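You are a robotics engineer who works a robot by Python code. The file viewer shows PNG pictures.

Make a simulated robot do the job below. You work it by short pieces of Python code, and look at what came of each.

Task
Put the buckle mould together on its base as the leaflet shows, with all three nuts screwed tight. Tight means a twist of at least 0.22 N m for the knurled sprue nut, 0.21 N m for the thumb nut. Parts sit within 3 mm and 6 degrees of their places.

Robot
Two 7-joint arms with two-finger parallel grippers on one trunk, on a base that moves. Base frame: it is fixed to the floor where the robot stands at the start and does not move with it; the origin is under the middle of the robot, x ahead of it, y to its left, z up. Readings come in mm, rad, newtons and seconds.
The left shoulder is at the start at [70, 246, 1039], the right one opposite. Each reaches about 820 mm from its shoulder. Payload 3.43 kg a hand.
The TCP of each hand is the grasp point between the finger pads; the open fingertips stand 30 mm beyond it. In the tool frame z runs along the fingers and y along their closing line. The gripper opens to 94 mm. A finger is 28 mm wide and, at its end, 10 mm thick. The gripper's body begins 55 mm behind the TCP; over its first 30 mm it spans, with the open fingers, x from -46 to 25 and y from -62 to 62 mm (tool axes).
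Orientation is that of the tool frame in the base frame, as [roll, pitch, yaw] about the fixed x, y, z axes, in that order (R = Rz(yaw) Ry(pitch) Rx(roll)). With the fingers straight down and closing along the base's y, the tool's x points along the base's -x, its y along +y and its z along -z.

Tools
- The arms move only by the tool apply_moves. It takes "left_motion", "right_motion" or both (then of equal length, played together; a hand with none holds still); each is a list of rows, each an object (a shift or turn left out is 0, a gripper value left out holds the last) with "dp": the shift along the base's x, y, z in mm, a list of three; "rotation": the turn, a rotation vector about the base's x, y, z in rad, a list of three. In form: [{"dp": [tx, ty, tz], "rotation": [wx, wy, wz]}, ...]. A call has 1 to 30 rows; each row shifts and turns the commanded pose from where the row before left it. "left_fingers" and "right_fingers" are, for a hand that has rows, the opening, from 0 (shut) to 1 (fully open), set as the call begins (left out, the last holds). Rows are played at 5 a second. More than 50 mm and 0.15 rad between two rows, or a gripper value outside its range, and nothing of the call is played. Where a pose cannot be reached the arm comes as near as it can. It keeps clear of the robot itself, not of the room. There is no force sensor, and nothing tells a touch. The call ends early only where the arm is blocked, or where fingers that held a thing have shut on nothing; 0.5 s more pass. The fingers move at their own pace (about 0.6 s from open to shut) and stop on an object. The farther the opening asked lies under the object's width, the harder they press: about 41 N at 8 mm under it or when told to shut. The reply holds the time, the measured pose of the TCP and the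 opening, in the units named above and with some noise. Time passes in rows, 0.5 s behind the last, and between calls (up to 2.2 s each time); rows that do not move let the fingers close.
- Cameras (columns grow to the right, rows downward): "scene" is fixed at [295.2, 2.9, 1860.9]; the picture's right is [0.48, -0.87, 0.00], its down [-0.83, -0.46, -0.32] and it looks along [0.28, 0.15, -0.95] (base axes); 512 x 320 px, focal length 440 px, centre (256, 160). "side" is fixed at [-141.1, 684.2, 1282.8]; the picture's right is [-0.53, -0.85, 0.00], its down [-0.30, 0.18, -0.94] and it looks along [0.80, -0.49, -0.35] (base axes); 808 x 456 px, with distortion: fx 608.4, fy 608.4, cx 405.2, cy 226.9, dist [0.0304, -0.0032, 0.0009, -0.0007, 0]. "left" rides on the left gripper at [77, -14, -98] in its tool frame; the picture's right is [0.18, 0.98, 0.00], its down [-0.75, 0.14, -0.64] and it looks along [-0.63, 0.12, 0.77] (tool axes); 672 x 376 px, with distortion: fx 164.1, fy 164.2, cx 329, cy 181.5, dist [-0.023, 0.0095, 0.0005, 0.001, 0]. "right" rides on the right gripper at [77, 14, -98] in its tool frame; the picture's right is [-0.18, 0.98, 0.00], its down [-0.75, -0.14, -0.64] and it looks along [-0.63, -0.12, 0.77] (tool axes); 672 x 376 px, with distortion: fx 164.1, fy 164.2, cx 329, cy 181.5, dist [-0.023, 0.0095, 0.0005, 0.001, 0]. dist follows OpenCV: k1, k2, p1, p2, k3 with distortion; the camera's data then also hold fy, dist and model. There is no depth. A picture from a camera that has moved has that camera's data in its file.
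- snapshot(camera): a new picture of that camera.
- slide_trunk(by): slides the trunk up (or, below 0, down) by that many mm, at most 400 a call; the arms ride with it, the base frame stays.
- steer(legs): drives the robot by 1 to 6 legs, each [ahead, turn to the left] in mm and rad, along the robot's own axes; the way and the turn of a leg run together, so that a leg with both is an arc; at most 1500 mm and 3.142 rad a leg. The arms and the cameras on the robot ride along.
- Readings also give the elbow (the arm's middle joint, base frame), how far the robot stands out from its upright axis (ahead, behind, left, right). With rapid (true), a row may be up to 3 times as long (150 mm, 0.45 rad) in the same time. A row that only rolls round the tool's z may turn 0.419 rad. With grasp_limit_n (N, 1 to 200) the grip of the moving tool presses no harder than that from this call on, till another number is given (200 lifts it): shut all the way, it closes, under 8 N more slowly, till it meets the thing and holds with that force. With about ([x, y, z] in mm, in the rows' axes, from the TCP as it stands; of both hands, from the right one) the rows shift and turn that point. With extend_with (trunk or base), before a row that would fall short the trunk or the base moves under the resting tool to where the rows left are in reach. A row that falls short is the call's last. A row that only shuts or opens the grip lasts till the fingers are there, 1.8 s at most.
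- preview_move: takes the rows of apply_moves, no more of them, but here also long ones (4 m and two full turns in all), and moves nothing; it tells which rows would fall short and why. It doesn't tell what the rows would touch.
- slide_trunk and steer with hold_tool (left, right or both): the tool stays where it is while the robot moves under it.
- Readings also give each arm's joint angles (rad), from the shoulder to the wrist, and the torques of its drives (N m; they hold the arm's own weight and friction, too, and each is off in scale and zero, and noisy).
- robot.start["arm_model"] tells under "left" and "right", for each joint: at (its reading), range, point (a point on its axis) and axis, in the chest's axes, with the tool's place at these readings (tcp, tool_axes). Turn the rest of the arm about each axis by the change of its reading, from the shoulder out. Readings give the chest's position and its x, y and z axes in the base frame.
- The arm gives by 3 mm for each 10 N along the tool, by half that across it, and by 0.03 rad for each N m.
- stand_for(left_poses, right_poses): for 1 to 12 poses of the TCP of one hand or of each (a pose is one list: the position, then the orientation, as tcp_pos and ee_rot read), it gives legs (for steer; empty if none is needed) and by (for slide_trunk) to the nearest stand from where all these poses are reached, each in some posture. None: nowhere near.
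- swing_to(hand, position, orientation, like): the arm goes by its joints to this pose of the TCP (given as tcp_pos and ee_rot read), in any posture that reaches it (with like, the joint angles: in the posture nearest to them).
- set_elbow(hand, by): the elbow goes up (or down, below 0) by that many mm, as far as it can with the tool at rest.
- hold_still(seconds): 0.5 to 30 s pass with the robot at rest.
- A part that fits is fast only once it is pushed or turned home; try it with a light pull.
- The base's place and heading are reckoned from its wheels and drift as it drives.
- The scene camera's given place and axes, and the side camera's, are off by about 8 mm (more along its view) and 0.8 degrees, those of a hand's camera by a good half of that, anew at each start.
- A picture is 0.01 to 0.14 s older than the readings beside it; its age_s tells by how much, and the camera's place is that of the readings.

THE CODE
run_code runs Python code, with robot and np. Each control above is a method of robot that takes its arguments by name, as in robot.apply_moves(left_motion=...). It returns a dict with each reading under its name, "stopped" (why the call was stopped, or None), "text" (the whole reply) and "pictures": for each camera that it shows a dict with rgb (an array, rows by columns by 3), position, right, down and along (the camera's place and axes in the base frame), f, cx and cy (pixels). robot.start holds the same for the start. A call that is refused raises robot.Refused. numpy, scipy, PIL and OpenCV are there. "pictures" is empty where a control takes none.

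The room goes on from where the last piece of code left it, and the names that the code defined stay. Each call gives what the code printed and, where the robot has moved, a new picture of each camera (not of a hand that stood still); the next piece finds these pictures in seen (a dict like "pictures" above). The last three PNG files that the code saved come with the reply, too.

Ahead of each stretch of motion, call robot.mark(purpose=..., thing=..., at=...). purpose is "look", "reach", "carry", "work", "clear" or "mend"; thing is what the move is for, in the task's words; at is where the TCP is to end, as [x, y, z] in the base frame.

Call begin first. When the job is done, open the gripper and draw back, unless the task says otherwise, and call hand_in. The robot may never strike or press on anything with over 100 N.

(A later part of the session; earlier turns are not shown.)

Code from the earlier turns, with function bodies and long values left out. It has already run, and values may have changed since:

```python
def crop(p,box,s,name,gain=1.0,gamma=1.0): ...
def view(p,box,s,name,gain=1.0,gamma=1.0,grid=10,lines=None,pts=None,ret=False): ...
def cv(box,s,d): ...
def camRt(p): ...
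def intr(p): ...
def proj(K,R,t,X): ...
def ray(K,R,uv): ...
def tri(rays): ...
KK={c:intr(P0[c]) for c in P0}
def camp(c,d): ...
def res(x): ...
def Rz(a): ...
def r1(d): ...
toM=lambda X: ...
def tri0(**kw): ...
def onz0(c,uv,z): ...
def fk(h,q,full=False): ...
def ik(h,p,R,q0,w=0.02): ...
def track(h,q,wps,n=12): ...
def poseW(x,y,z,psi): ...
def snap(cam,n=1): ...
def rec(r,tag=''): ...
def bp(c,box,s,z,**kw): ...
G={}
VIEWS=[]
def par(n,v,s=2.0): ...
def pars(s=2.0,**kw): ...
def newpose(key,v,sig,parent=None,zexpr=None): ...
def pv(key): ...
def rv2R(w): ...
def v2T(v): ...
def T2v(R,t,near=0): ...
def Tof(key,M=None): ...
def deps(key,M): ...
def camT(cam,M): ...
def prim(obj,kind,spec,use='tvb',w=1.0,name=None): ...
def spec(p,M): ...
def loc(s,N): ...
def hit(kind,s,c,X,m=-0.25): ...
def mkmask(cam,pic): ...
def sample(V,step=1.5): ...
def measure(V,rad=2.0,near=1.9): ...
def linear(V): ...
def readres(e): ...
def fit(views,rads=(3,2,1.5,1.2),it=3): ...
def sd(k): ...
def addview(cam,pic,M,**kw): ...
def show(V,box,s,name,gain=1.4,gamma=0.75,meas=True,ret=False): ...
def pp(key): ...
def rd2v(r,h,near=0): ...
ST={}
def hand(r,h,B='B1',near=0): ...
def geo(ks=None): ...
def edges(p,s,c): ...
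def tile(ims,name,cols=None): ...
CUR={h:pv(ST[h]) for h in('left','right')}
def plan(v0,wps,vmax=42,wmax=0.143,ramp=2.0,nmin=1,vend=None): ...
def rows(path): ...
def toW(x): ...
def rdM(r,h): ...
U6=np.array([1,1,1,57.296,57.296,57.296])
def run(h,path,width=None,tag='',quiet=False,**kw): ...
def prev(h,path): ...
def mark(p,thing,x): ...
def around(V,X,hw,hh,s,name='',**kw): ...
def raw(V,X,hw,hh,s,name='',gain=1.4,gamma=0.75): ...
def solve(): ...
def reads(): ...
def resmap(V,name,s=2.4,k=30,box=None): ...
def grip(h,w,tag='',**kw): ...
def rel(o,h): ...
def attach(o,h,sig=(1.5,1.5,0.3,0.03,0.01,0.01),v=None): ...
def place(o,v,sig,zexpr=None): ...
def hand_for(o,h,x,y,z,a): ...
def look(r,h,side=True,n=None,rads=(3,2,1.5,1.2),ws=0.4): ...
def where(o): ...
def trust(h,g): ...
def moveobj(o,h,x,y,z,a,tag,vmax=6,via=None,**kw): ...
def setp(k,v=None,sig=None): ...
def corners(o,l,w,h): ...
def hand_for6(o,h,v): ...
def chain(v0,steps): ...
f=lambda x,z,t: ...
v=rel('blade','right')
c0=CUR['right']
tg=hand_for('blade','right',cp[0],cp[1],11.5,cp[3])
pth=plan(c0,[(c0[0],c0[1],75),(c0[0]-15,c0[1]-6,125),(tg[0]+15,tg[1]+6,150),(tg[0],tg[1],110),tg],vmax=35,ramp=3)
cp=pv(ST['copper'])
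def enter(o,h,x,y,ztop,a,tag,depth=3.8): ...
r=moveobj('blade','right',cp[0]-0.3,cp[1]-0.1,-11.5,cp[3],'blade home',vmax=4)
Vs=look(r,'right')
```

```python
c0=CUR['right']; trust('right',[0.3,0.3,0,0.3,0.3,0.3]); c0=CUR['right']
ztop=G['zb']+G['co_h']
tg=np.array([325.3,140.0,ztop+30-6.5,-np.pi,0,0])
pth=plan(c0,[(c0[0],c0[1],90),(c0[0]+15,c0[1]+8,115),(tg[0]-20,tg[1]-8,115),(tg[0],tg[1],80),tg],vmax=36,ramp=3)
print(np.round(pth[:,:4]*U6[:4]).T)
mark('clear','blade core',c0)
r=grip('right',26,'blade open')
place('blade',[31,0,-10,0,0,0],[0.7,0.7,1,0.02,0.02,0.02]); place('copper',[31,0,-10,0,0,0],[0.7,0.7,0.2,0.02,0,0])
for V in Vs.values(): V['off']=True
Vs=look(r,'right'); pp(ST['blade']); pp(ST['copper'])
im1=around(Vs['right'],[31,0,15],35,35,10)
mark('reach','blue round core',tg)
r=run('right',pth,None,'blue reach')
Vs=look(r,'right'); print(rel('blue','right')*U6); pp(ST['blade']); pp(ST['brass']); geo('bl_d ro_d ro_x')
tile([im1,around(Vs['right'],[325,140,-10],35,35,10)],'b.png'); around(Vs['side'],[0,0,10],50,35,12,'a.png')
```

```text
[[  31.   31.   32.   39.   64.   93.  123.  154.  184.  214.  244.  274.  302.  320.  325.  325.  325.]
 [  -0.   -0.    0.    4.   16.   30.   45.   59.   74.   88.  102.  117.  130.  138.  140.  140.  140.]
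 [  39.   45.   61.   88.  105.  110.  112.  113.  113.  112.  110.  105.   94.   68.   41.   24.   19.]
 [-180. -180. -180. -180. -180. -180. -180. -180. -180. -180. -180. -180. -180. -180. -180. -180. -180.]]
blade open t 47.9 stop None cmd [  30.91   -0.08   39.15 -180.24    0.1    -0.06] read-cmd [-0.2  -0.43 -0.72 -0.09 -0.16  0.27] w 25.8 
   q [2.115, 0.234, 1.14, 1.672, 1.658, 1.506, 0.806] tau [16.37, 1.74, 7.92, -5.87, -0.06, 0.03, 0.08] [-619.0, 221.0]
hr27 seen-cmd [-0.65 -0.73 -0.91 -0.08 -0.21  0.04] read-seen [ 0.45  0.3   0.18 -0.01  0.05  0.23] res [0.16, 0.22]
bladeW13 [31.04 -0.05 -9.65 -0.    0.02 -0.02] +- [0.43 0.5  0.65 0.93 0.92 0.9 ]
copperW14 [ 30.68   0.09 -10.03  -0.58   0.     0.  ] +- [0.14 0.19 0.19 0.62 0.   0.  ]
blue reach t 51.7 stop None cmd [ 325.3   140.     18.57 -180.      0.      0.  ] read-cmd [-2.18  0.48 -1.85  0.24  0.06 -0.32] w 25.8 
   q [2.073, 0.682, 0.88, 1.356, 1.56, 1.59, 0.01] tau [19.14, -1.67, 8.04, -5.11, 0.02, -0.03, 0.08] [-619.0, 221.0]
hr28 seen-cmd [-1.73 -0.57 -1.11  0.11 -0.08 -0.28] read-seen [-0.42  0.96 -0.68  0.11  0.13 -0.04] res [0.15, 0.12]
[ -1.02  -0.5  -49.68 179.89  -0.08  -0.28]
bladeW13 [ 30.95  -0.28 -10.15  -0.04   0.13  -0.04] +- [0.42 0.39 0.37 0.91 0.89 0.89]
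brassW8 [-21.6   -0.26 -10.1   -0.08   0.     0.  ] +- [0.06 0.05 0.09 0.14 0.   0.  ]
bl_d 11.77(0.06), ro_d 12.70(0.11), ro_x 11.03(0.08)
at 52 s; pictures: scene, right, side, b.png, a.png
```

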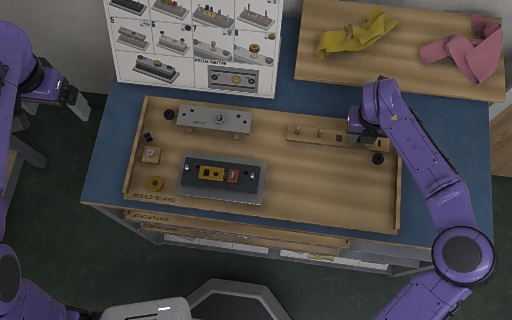

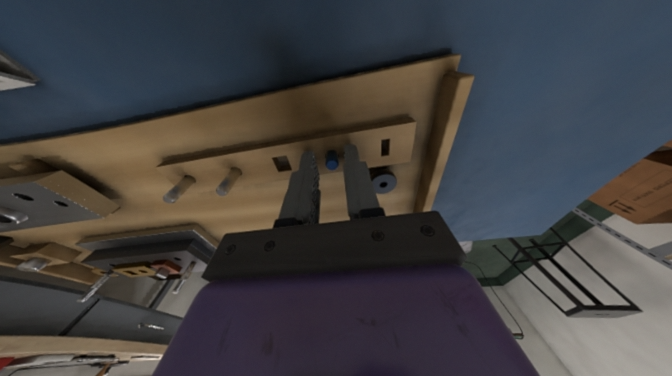

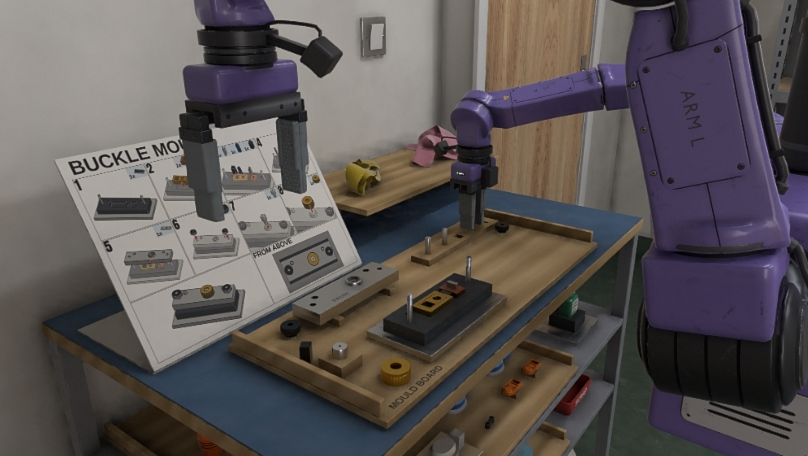

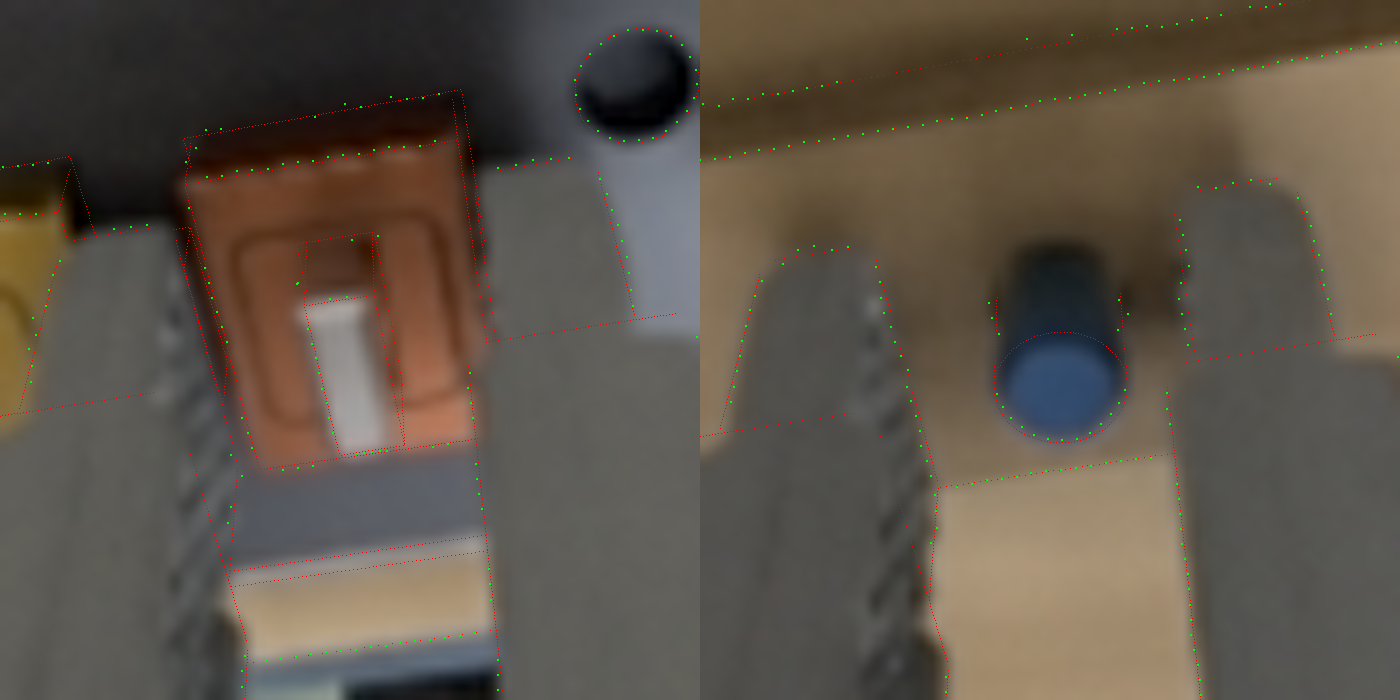

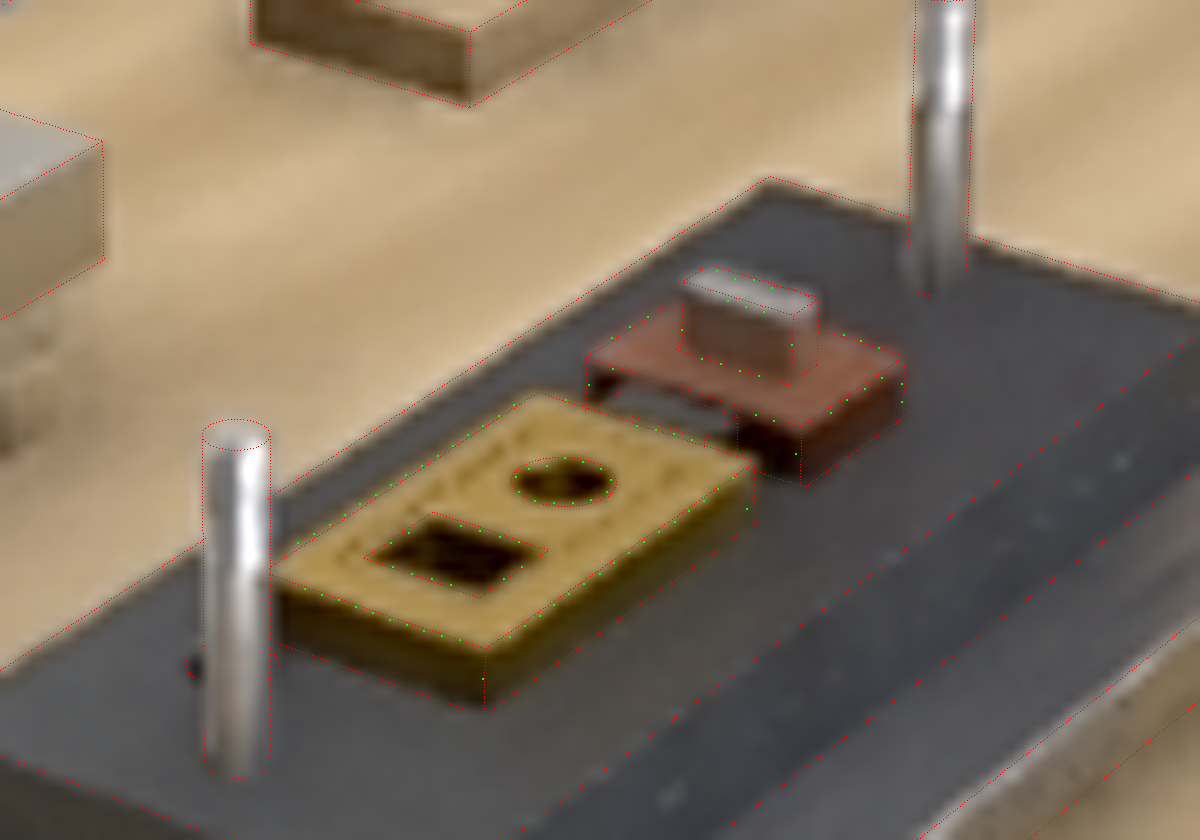

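```python
trust('right',0.7)
v=np.array([325,140,ztop+30-7,-np.pi,0,0])
r=run('right',[CUR['right'],v,v],0,'blue grip',grasp_limit_n=30)
place('blue',pv('blue0'),[0.5,0.3,0.1,0,0.005,0.005],'zb')
Vs=look(r,'right',rads=(2,1.5,1.2)); v=rel('blue','right'); print(v*U6)
assert 10<r['right_width']<13
v[0]=0; v[5]=0
attach('blue','right',(0.15,0.4,0.2,0,0.01,0.003),v)
def hand_at(o,h,x,y,z,psi):
    v=rel(o,h); return hand_for(o,h,x,y,z,psi+v[3]) if abs(psi-CUR[h][3])<3 else np.r_[hand_for(o,h,x,y,z,psi+v[3])[:3],psi,hand_for(o,h,x,y,z,psi+v[3])[4:]]
def onobj(o,p):
    R,t=Tof(ST[o],ST); return R@np.array(p,float)+t
trust('right',0.3); c0=CUR['right']; hp=onobj('brass',[G['ro_x'],0,18])
tg=hand_at('blue','right',hp[0]-1.2,hp[1],11.5,-np.pi)
mark('carry','blue round core',hand_at('blue','right',hp[0],hp[1],-10,-np.pi))
pth=plan(c0,[(c0[0],c0[1],75),(c0[0]-15,c0[1]-6,120),(tg[0]+15,tg[1]+6,140),(tg[0],tg[1],105),tg],vmax=35,ramp=3)
r=run('right',pth,None,'blue carry')
Vs=look(r,'right'); print(where('blue'),hp); pp(ST['blue'])
tile([around(Vs['right'],[-10,0,15],35,35,10),around(Vs['side'],[-10,0,20],25,25,14)],'b.png')
```

```text
blue grip t 52.4 stop None cmd [ 325.    140.     18.07 -180.      0.      0.  ] read-cmd [-0.23  0.4   0.51  0.28 -0.06  0.26] w 11.1 
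   q [2.072, 0.686, 0.883, 1.351, 1.566, 1.592, 0.002] tau [19.4, -2.17, 8.48, -4.1, -0.01, 0.01, 0.13] [-619.0, 221.0]
hr29 seen-cmd [-0.37 -0.04  0.08  0.12 -0.15  0.23] read-seen [0.14 0.4  0.43 0.16 0.09 0.04] res [0.14, 0.13]
[ -0.31  -0.13 -50.36 179.88  -0.11   0.25]
blue carry t 56.3 stop None cmd [ -11.78   -0.3    61.86 -180.     -0.11   -0.  ] read-cmd [-0.65  1.45 -0.48  0.28  0.05  0.15] w 10.7 
   q [2.128, 0.106, 1.182, 1.531, 1.698, 1.569, 0.771] tau [16.54, 3.73, 8.2, -5.41, -0.03, -0.02, 0.09] [-619.0, 221.0]
hr30 seen-cmd [ 0.09  1.18 -0.5   0.16 -0.02  0.14] read-seen [-0.71  0.26  0.01  0.12  0.07  0.01] res [0.13, 0.15]
[-11.78   0.9   11.     0.04   0.     0.15] [-10.58  -0.27   7.91]
blueH16 [ -0.03  -0.14 -50.37 179.88  -0.13  -0.02] +- [0.12 0.25 0.19 0.   0.53 0.17]
at 56 s; pictures: scene, right, side, b.png
```

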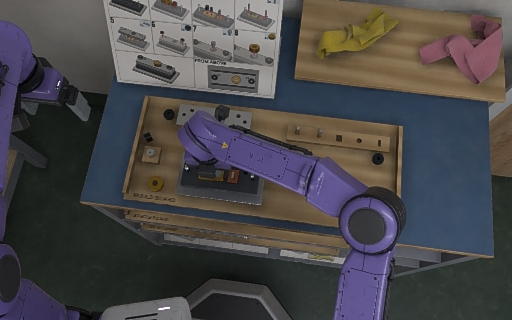

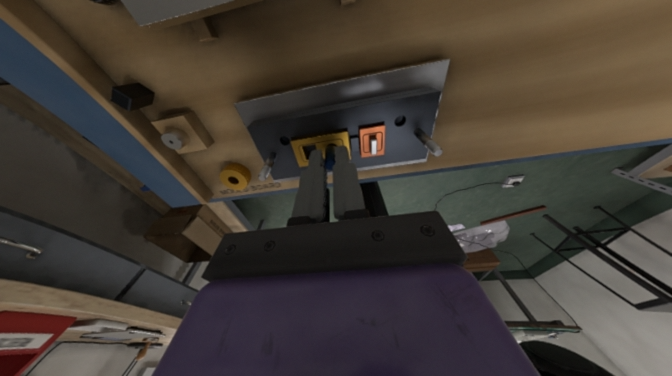

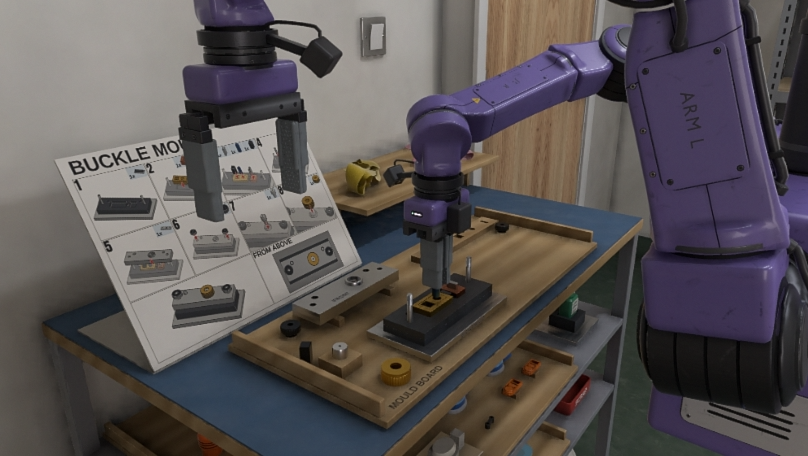

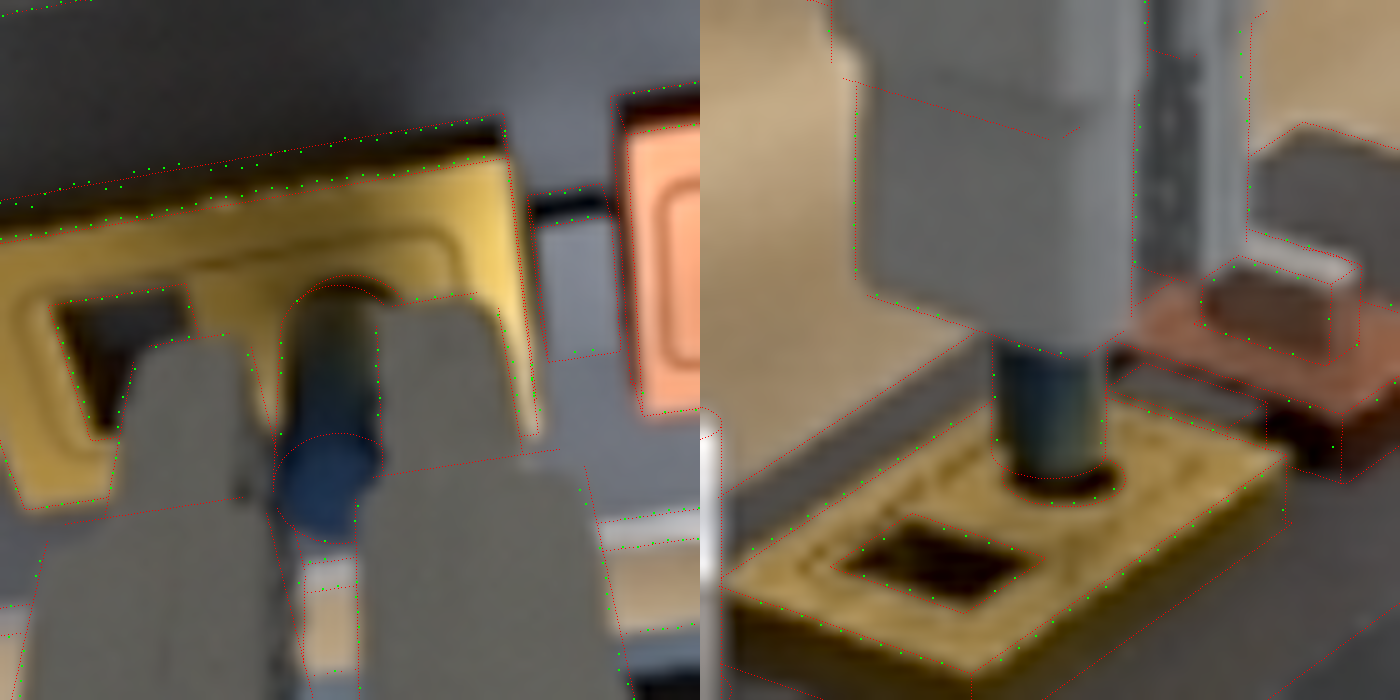

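```python
trust('right',0.75)
def enter(o,h,x,y,ztop,psi,tag,depth=3.8):
    f=lambda z:hand_at(o,h,x,y,z,psi)
    return run(h,chain(CUR[h],[(f(ztop+2.2),1),(f(ztop-depth),3)]),None,tag)
def goobj(o,h,x,y,z,psi,tag,n=3,**kw):
    return run(h,chain(CUR[h],[(hand_at(o,h,x,y,z,psi),n)]),None,tag,**kw)
r=enter('blue','right',hp[0],hp[1],8,-np.pi,'blue enter')
Vs=look(r,'right'); w=where('blue'); print(w,hp); pp(ST['blue'])
tile([around(Vs['right'],[-10,0,15],35,35,10),around(Vs['side'],[-10,0,20],25,25,14)],'b.png')
```

```text
blue enter t 57.5 stop None cmd [ -10.62   -0.3    54.57 -180.     -0.13   -0.02] read-cmd [-0.27 -1.3   0.31  0.16  0.08  0.16] w 10.7 
   q [2.121, 0.11, 1.178, 1.545, 1.691, 1.553, 0.789] tau [16.29, 2.61, 8.31, -4.88, 0.16, 0.04, 0.08] [-619.0, 221.0]
hr31 seen-cmd [-0.01 -0.63  0.53  0.09  0.08  0.12] read-seen [-0.25 -0.65 -0.23  0.07 -0.01  0.05] res [0.14, 0.19]
[-10.67  -0.82   4.71  -0.03   0.05   0.13] [-10.58  -0.27   7.91]
blueH16 [ -0.05  -0.15 -50.38 179.88  -0.1   -0.03] +- [0.1  0.22 0.19 0.   0.52 0.17]
at 57 s; pictures: scene, right, side, b.png
```

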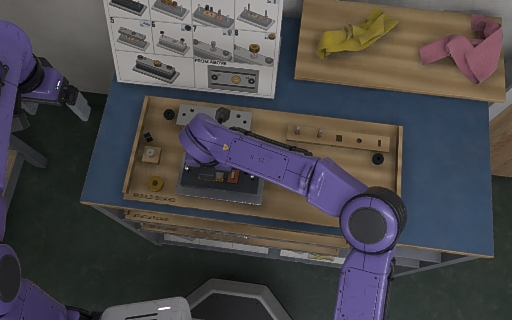

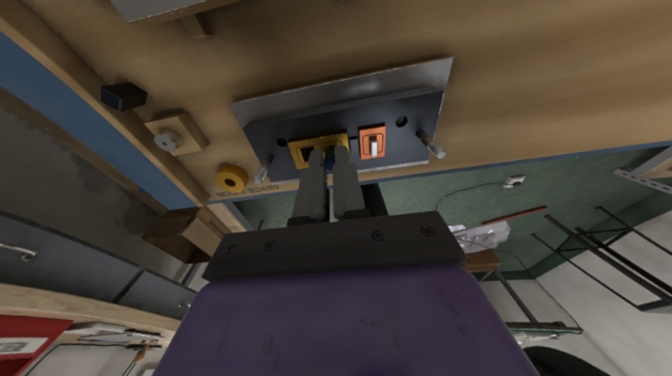

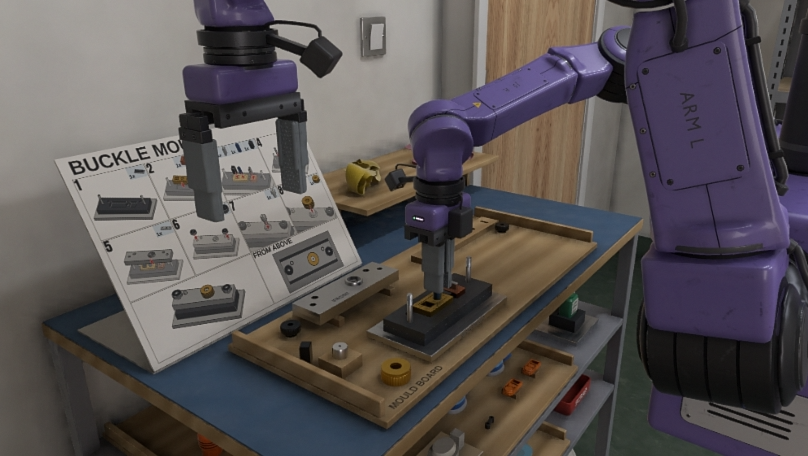

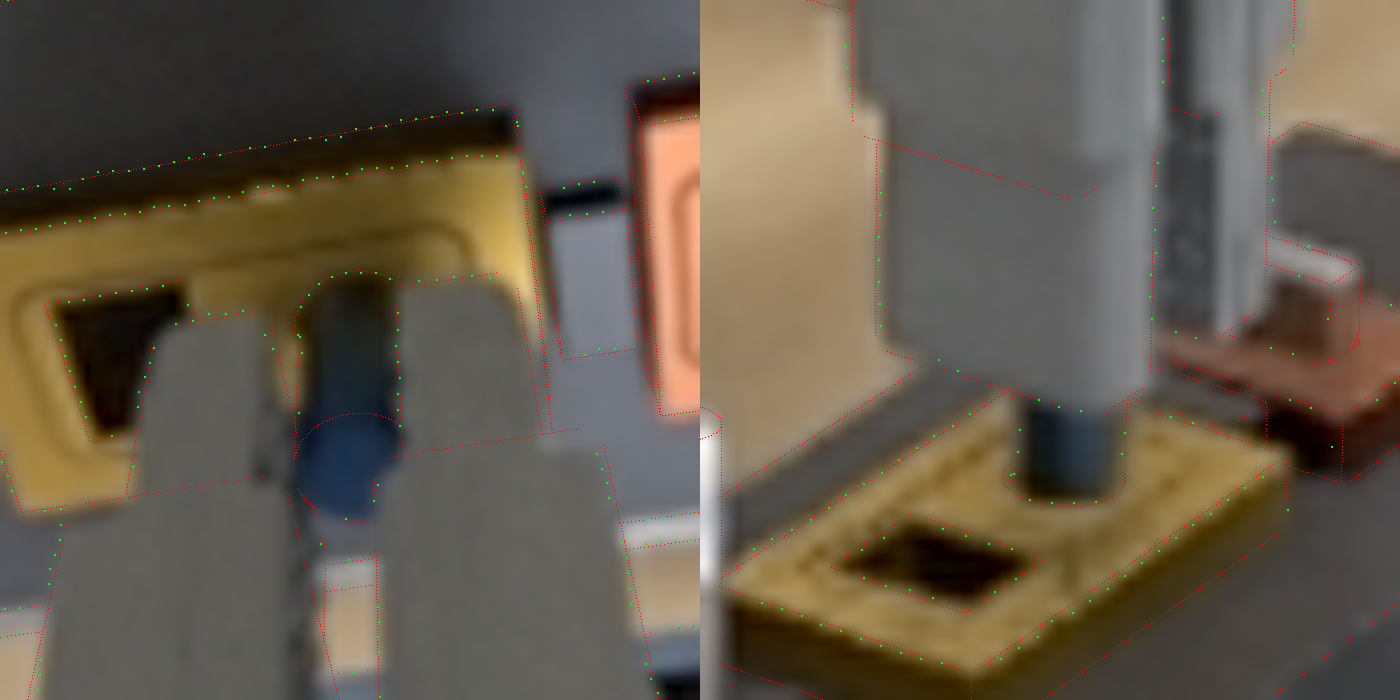

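```python
trust('right',0.6)
r=goobj('blue','right',hp[0],hp[1],-11.3,-np.pi,'blue home',n=4)
attach('blue','right',(0.1,0.3,0.5,0,0.02,0.003))
place('brass',pv(ST['brass']),[0.4,0.4,0.1,0.01,0,0])
Vs=look(r,'right'); w=where('blue'); print(w); pp(ST['brass'])
assert w[2]<-9
trust('right',[0.3,0.3,0,0.3,0.3,0.3]); c0=CUR['right']
mark('clear','blue round core',c0)
r=grip('right',24,'blue open')
place('blue',[hp[0],hp[1],-10,0,0,0],[0.7,0.7,1,0,0.02,0.02]); place('brass',pv(ST['brass']),[0.3,0.3,0.1,0.01,0,0])
Vs=look(r,'right'); pp(ST['blue']); pp(ST['brass'])
tile([around(Vs['right'],[-10,0,15],35,35,10),around(Vs['side'],[-10,0,20],25,25,14)],'b.png')
# depth of the dowel holes, from earlier pictures
ims=[]
for V in VIEWS:
    if V['cam']=='right' and V['M']['right'] in('hr8','hr24','hr27'):
        x=-58.9 if V['M']['right']=='hr8' else 58.9
        R,t=camT('right',V['M']); u=proj(KK['right'],R,t,[x,14,0])[0]; a=np.linspace(0,6.3,40)
        L=[(proj(KK['right'],R,t,np.c_[x+5.45*np.cos(a),13.95+5.45*np.sin(a),0*a+z]),c) for z,c in((-10,(255,0,0)),(-20,(0,255,0)))]
        ims.append(view(V['pic'],(u[0]-14,u[1]-14,u[0]+14,u[1]+14),18,'',2,0.7,0,lines=L,ret=True))
tile(ims,'a.png')
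```

```text
blue home t 58.6 stop None cmd [ -10.66   -0.34   39.08 -180.     -0.1    -0.03] read-cmd [ 1.03  0.32  1.28  0.27 -0.07  0.18] w 10.7 
   q [2.094, 0.108, 1.166, 1.55, 1.681, 1.527, 0.803] tau [17.01, 2.68, 7.7, -6.22, -0.22, -0.11, 0.08] [-619.0, 221.0]
hr32 seen-cmd [ 0.43  0.45  1.48  0.15 -0.13  0.15] read-seen [ 0.56 -0.12 -0.19  0.13  0.06  0.02] res [0.14, 0.2]
[-10.27   0.1   -9.92   0.03  -0.37   0.16]
brassW18 [-21.63  -0.15 -10.13   0.     0.     0.  ] +- [0.1  0.13 0.09 0.32 0.   0.  ]
blue open t 59.3 stop None cmd [ -10.52   -0.2    39.08 -179.96   -0.14    0.02] read-cmd [ 0.47  0.56  1.2  -0.23  0.02 -0.17] w 24.8 
   q [2.096, 0.101, 1.162, 1.545, 1.679, 1.532, 0.808] tau [15.95, 3.48, 8.28, -4.9, 0.04, -0.02, 0.05] [-619.0, 221.0]
hr33 seen-cmd [-0.14  0.69  1.25 -0.35 -0.01 -0.34] read-seen [ 0.58 -0.12 -0.06  0.12  0.03  0.17] res [0.14, 0.2]
blueW19 [-10.43   0.05 -10.69   0.    -0.43   0.17] +- [0.43 0.55 0.76 0.   1.04 0.94]
brassW20 [-21.6   -0.1  -10.12  -0.34   0.     0.  ] +- [0.11 0.12 0.09 0.35 0.   0.  ]
at 59 s; pictures: scene, right, side, b.png, a.png
```

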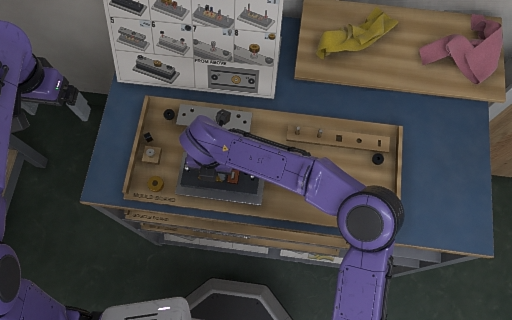

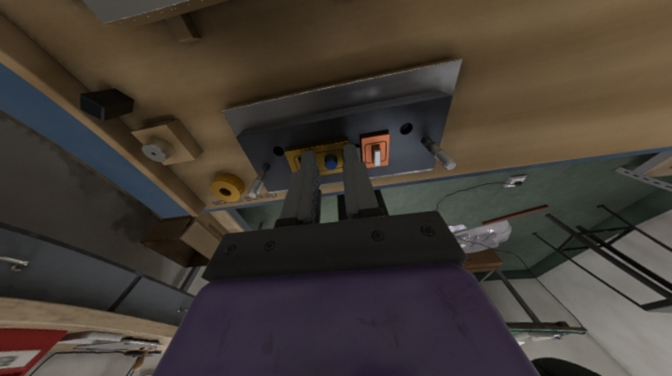

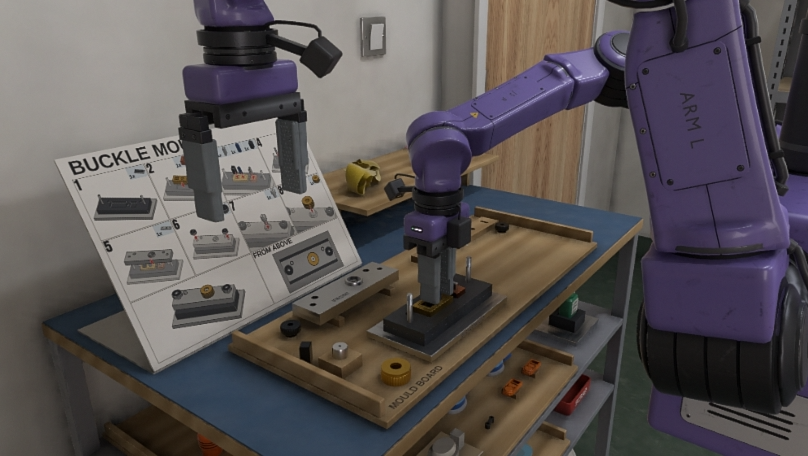

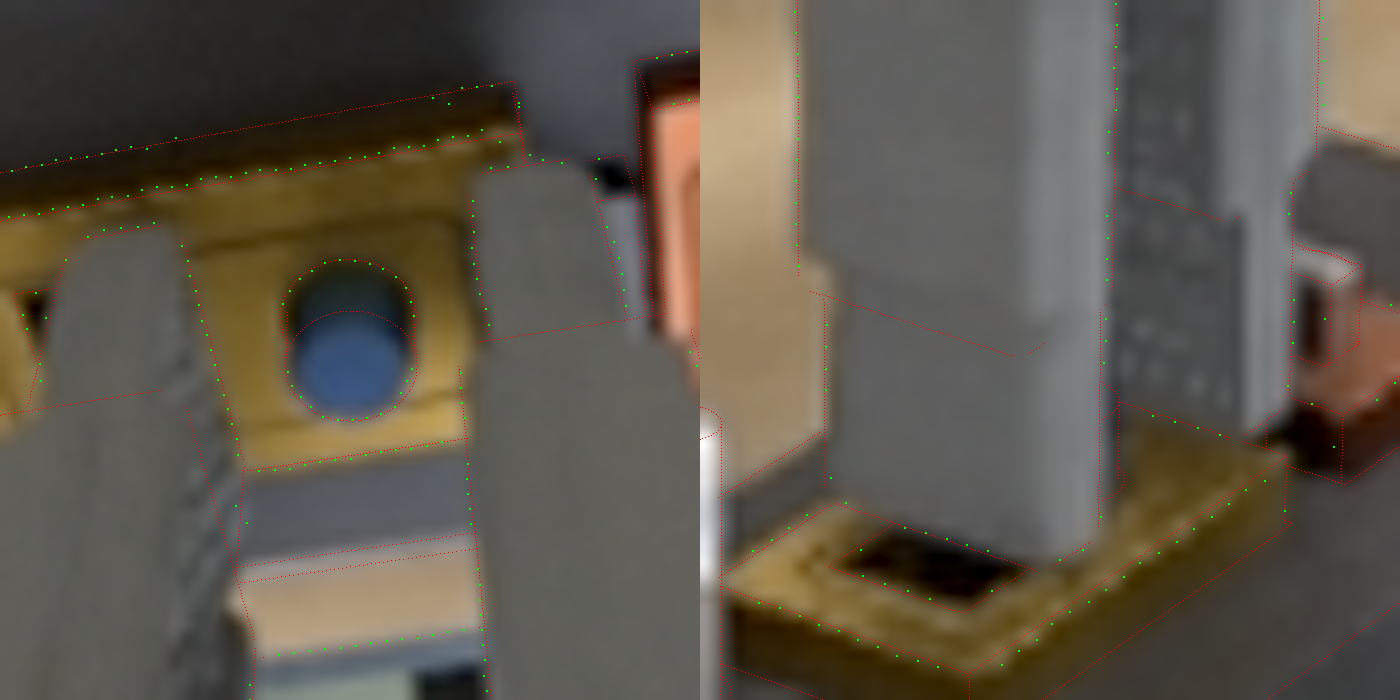

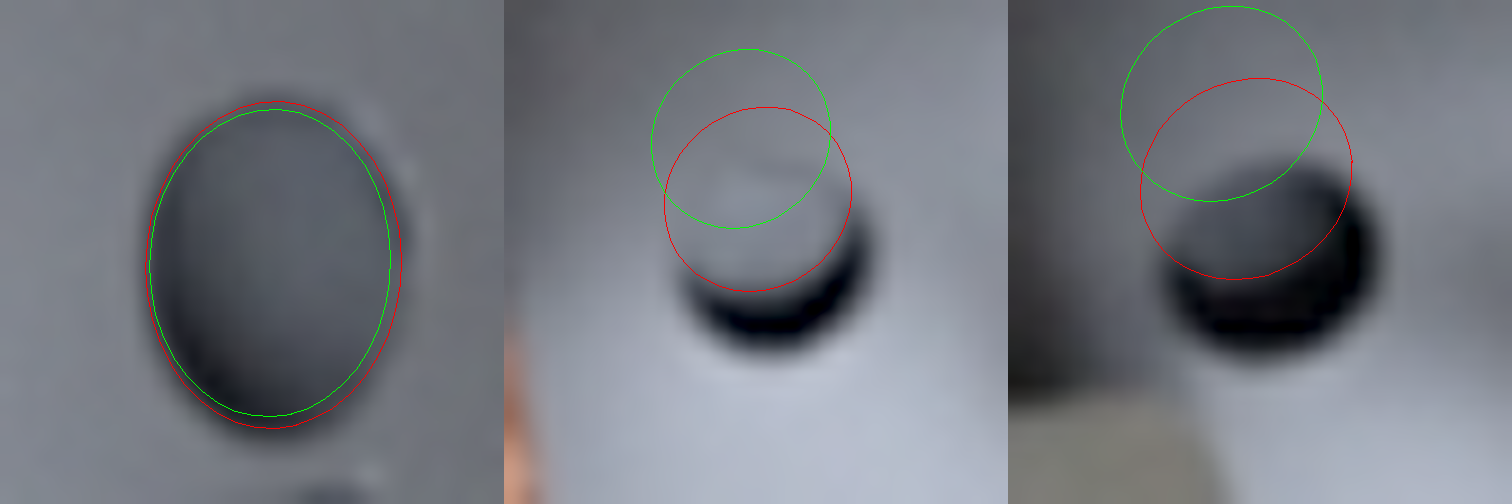

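```python
setp(ST['blue'],[-10.5,0,-10,0,0,0],[0.5,0.5,0.3,0,0.01,0.01])
trust('right',0.4); c0=CUR['right']
zd=G['zb']+G['dw_h']
tg=np.array([225.5,140.0,zd+30-12,-np.pi,0,0])
pth=plan(c0,[(c0[0],c0[1],90),(c0[0]+15,c0[1]+10,112),(tg[0]-15,tg[1]-8,112),(tg[0],tg[1],85),tg],vmax=36,ramp=3)
mark('reach','dowel pin',tg)
r=run('right',pth,None,'dw2 reach')
Vs=look(r,'right'); print(rel('dw2','right')*U6); pp(ST['blue'])
im1=around(Vs['right'],[225,140,0],35,35,10)
fit(VIEWS,(1.2,)); pp('black0'); geo('k_l k_w co_h bo_x bo_l ra_t ra_h zb')
CUR['left']=pv(ST['left']); c0=CUR['left']; print(c0*U6,rdM(r,'left')*U6)
c=pv('black0'); psi=c[3]+np.pi/2; ztop=G['zb']+G['co_h']
g=np.array([c[0],c[1],ztop+30-6.5])+Rz(psi)@[0,-8,0]
pth=plan(c0,[(g[0]-20,g[1]-10,160),(g[0],g[1],100),(g[0],g[1],ztop+30+8,psi)],vmax=36,ramp=3)
mark('reach','black square core',g)
r=run('left',pth,22,'black hover')
Vs=look(r,'left',rads=(4,3,2,1.5,1.2)); print(rel('black','left')*U6); pp('black0'); pp('cam_left'); geo('k_l k_w co_h bo_x bo_l ra_t ra_h zb')
tile([im1,around(Vs['left'],[c[0],c[1],-10],35,35,10)],'b.png'); show(Vs['left'],(100,0,560,230),3.4,'a.png')
```

```text
dw2 reach t 62.6 stop None cmd [ 225.5   140.     29.23 -180.      0.      0.  ] read-cmd [-1.08 -2.32 -0.55 -0.07 -0.23 -0.03] w 24.8 
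   q [2.061, 0.49, 0.939, 1.339, 1.62, 1.592, 0.178] tau [19.52, -0.05, 8.19, -4.68, -0.07, -0.06, 0.09] [-619.0, 221.0]
hr34 seen-cmd [-0.81 -1.56  0.56 -0.14 -0.21 -0.15] read-seen [-0.28 -0.72 -1.05  0.07 -0.02  0.12] res [0.17, 0.19]
[  -0.02   -1.72  -61.94 -179.86   -0.21   -0.15]
blueW19 [-10.3    0.46  -9.99   0.    -0.35   0.11] +- [0.26 0.26 0.21 0.   0.53 0.52]
black0 [-197.78   78.94    0.    -54.98    0.      0.  ] +- [0.12 0.06 0.   0.32 0.   0.  ]
k_l 13.37(0.05), k_w 16.51(0.09), co_h 27.20(0.06), bo_x 99.89(0.07), bo_l 657.68(0.25), ra_t 9.46(0.04), ra_h 21.27(0.05), zb -32.14(0.04)
[-300.33   23.01  256.45    0.14    0.11   -0.  ] [-300.61   22.33  256.36    0.2     0.06   -0.03]
black hover t 65.2 stop None cmd [-193.19   72.38   33.06   35.02    0.      0.  ] read-cmd [-0.    0.44 -2.91  0.07 -0.19 -0.02] w 22.1 
   q [2.578, -0.213, -0.131, 1.689, 0.607, -1.089, 0.716] tau [13.33, 0.44, -1.64, -7.52, 0.04, 0.14, 0.21] [-619.0, 221.0]
hl35 seen-cmd [-0.06  0.21 -2.24  0.17 -0.21  0.12] read-seen [ 0.05  0.21 -0.64 -0.09  0.01 -0.14] res [0.12, 0.18]
[  0.21   7.91 -62.94 -90.14   0.1   -0.22]
black0 [-197.76   78.96    0.    -54.95    0.      0.  ] +- [0.12 0.06 0.   0.31 0.   0.  ]
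cam_left [ 16.73 -76.13  96.96  -0.27  -0.42  -0.21] +- [0.14 0.16 0.32 0.05 0.07 0.05]
k_l 13.38(0.05), k_w 16.49(0.09), co_h 27.21(0.06), bo_x 99.89(0.06), bo_l 657.65(0.25), ra_t 9.43(0.04), ra_h 21.28(0.05), zb -32.14(0.04)
at 65 s; pictures: scene, right, left, side, b.png, a.png
```

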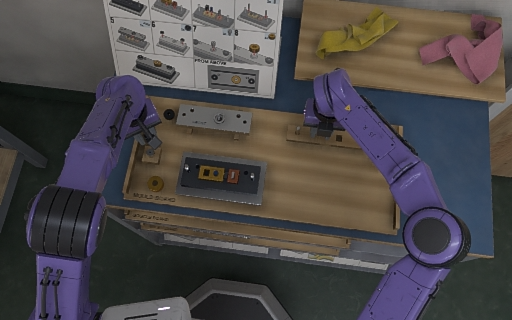

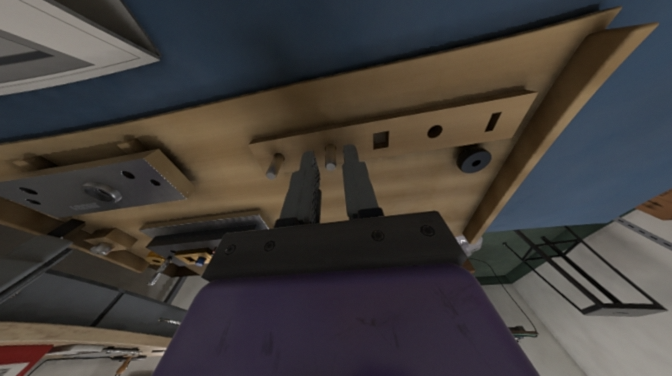

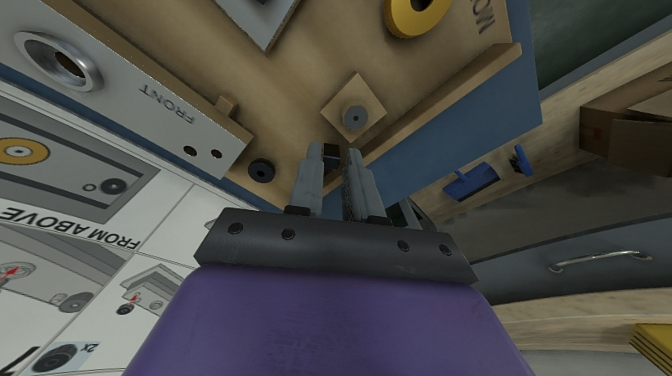

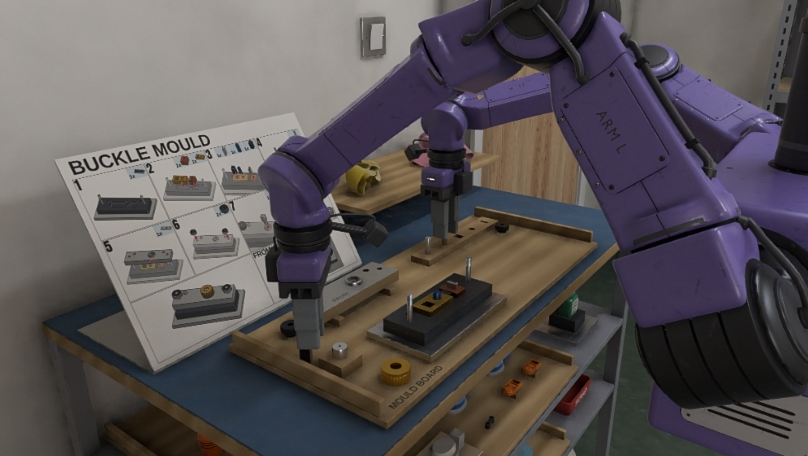

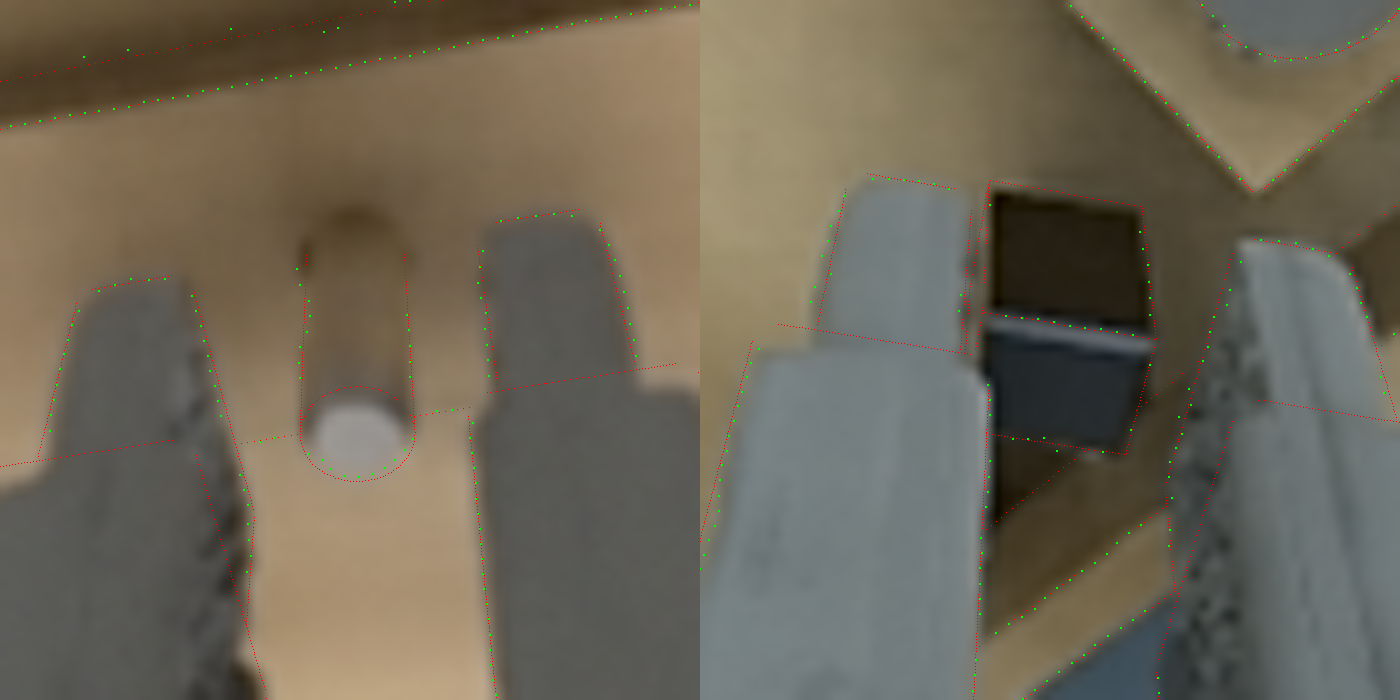

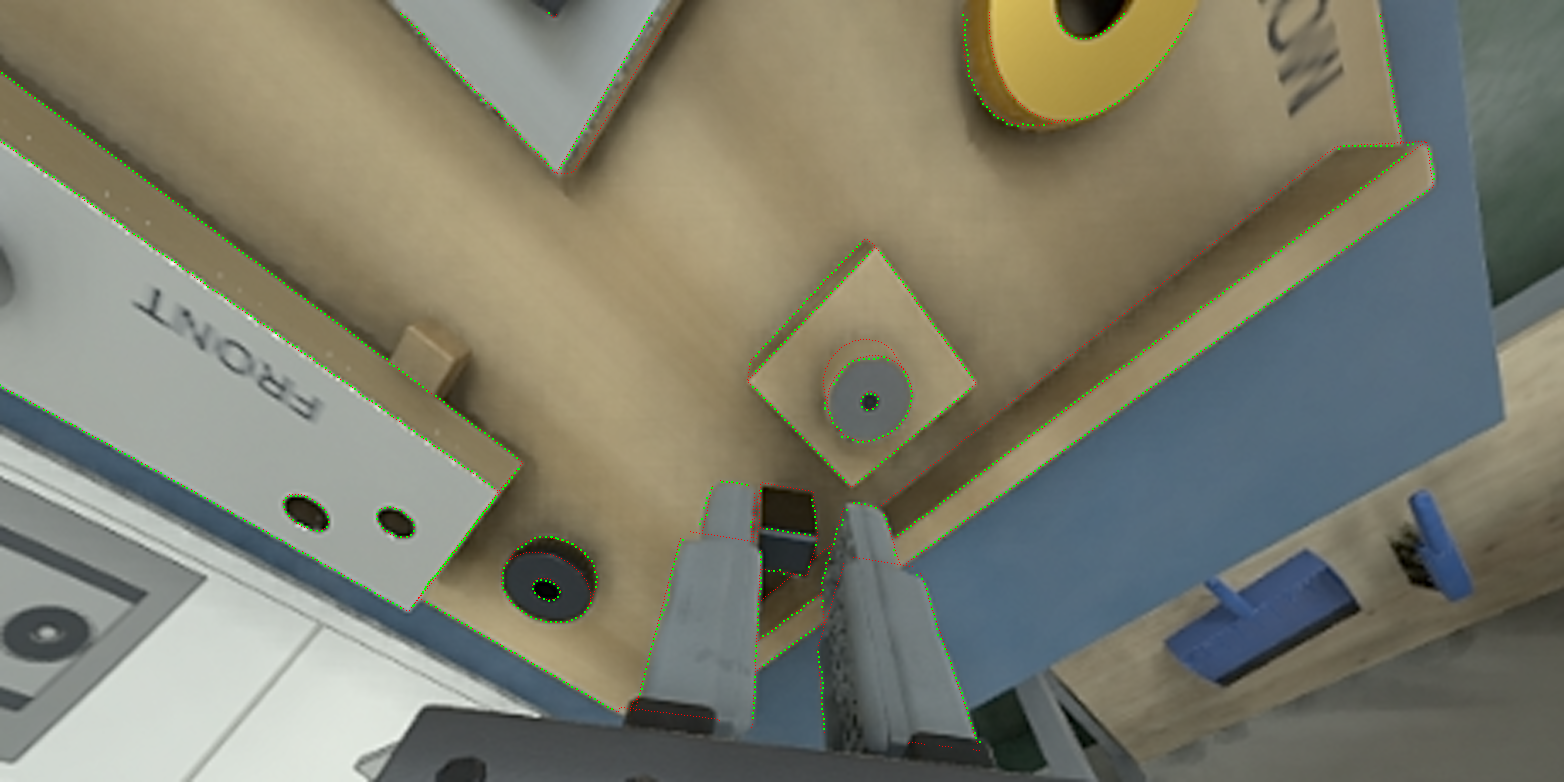

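```python
trust('left',0.75)
g[2]=30-10.8
r=run('left',chain(CUR['left'],[(np.r_[g,psi,0,0],2)]),None,'black down')
Vs=look(r,'left',rads=(2,1.5,1.2)); v=rel('black','left'); print(v*U6)
assert abs(v[0])<1.5 and -53<v[2]<-49
r=grip('left',0,'black grip',grasp_limit_n=30)
place('black',pv('black0'),[0.7,0.7,0.1,0.02,0.005,0.005],'zb')
Vs=look(r,'left',rads=(2,1.5,1.2)); v=rel('black','left'); print(v*U6)
tile([around(Vs['left'],[c[0],c[1],-10],35,35,10),around(Vs['side'],[c[0],c[1],-10],30,30,12)],'b.png')
```

```text
black down t 66.4 stop None cmd [-193.19   72.38   19.2    35.02    0.      0.  ] read-cmd [-0.64  0.99 -0.73 -0.38  0.21 -0.31] w 22.1 
   q [2.56, -0.208, -0.127, 1.703, 0.6, -1.044, 0.686] tau [13.32, 0.43, -1.62, -7.36, 0.08, 0.03, 0.22] [-619.0, 221.0]
hl36 seen-cmd [-0.11 -0.14 -0.02 -0.34  0.21 -0.26] read-seen [-0.51  1.05 -0.69 -0.04  0.01 -0.05] res [0.11, 0.17]
[ -0.15   8.07 -51.32 -89.6   -0.02   0.33]
black grip t 67.6 stop None cmd [-193.19   72.38   19.2    35.02    0.      0.  ] read-cmd [-0.42  0.62 -1.01 -0.26  0.23 -0.23] w 15.0 
   q [2.56, -0.208, -0.127, 1.703, 0.6, -1.044, 0.686] tau [13.91, 0.45, -1.03, -6.84, 0.0, 0.09, 0.13] [-619.0, 221.0]
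hl37 seen-cmd [ 0.13 -0.22 -0.29 -0.27  0.17 -0.19] read-seen [-0.52  0.8  -0.7   0.01  0.06 -0.04] res [0.13, 0.18]
[  0.12   8.02 -51.06 -89.89  -0.02   0.27]
at 68 s; pictures: scene, left, side, b.png
```

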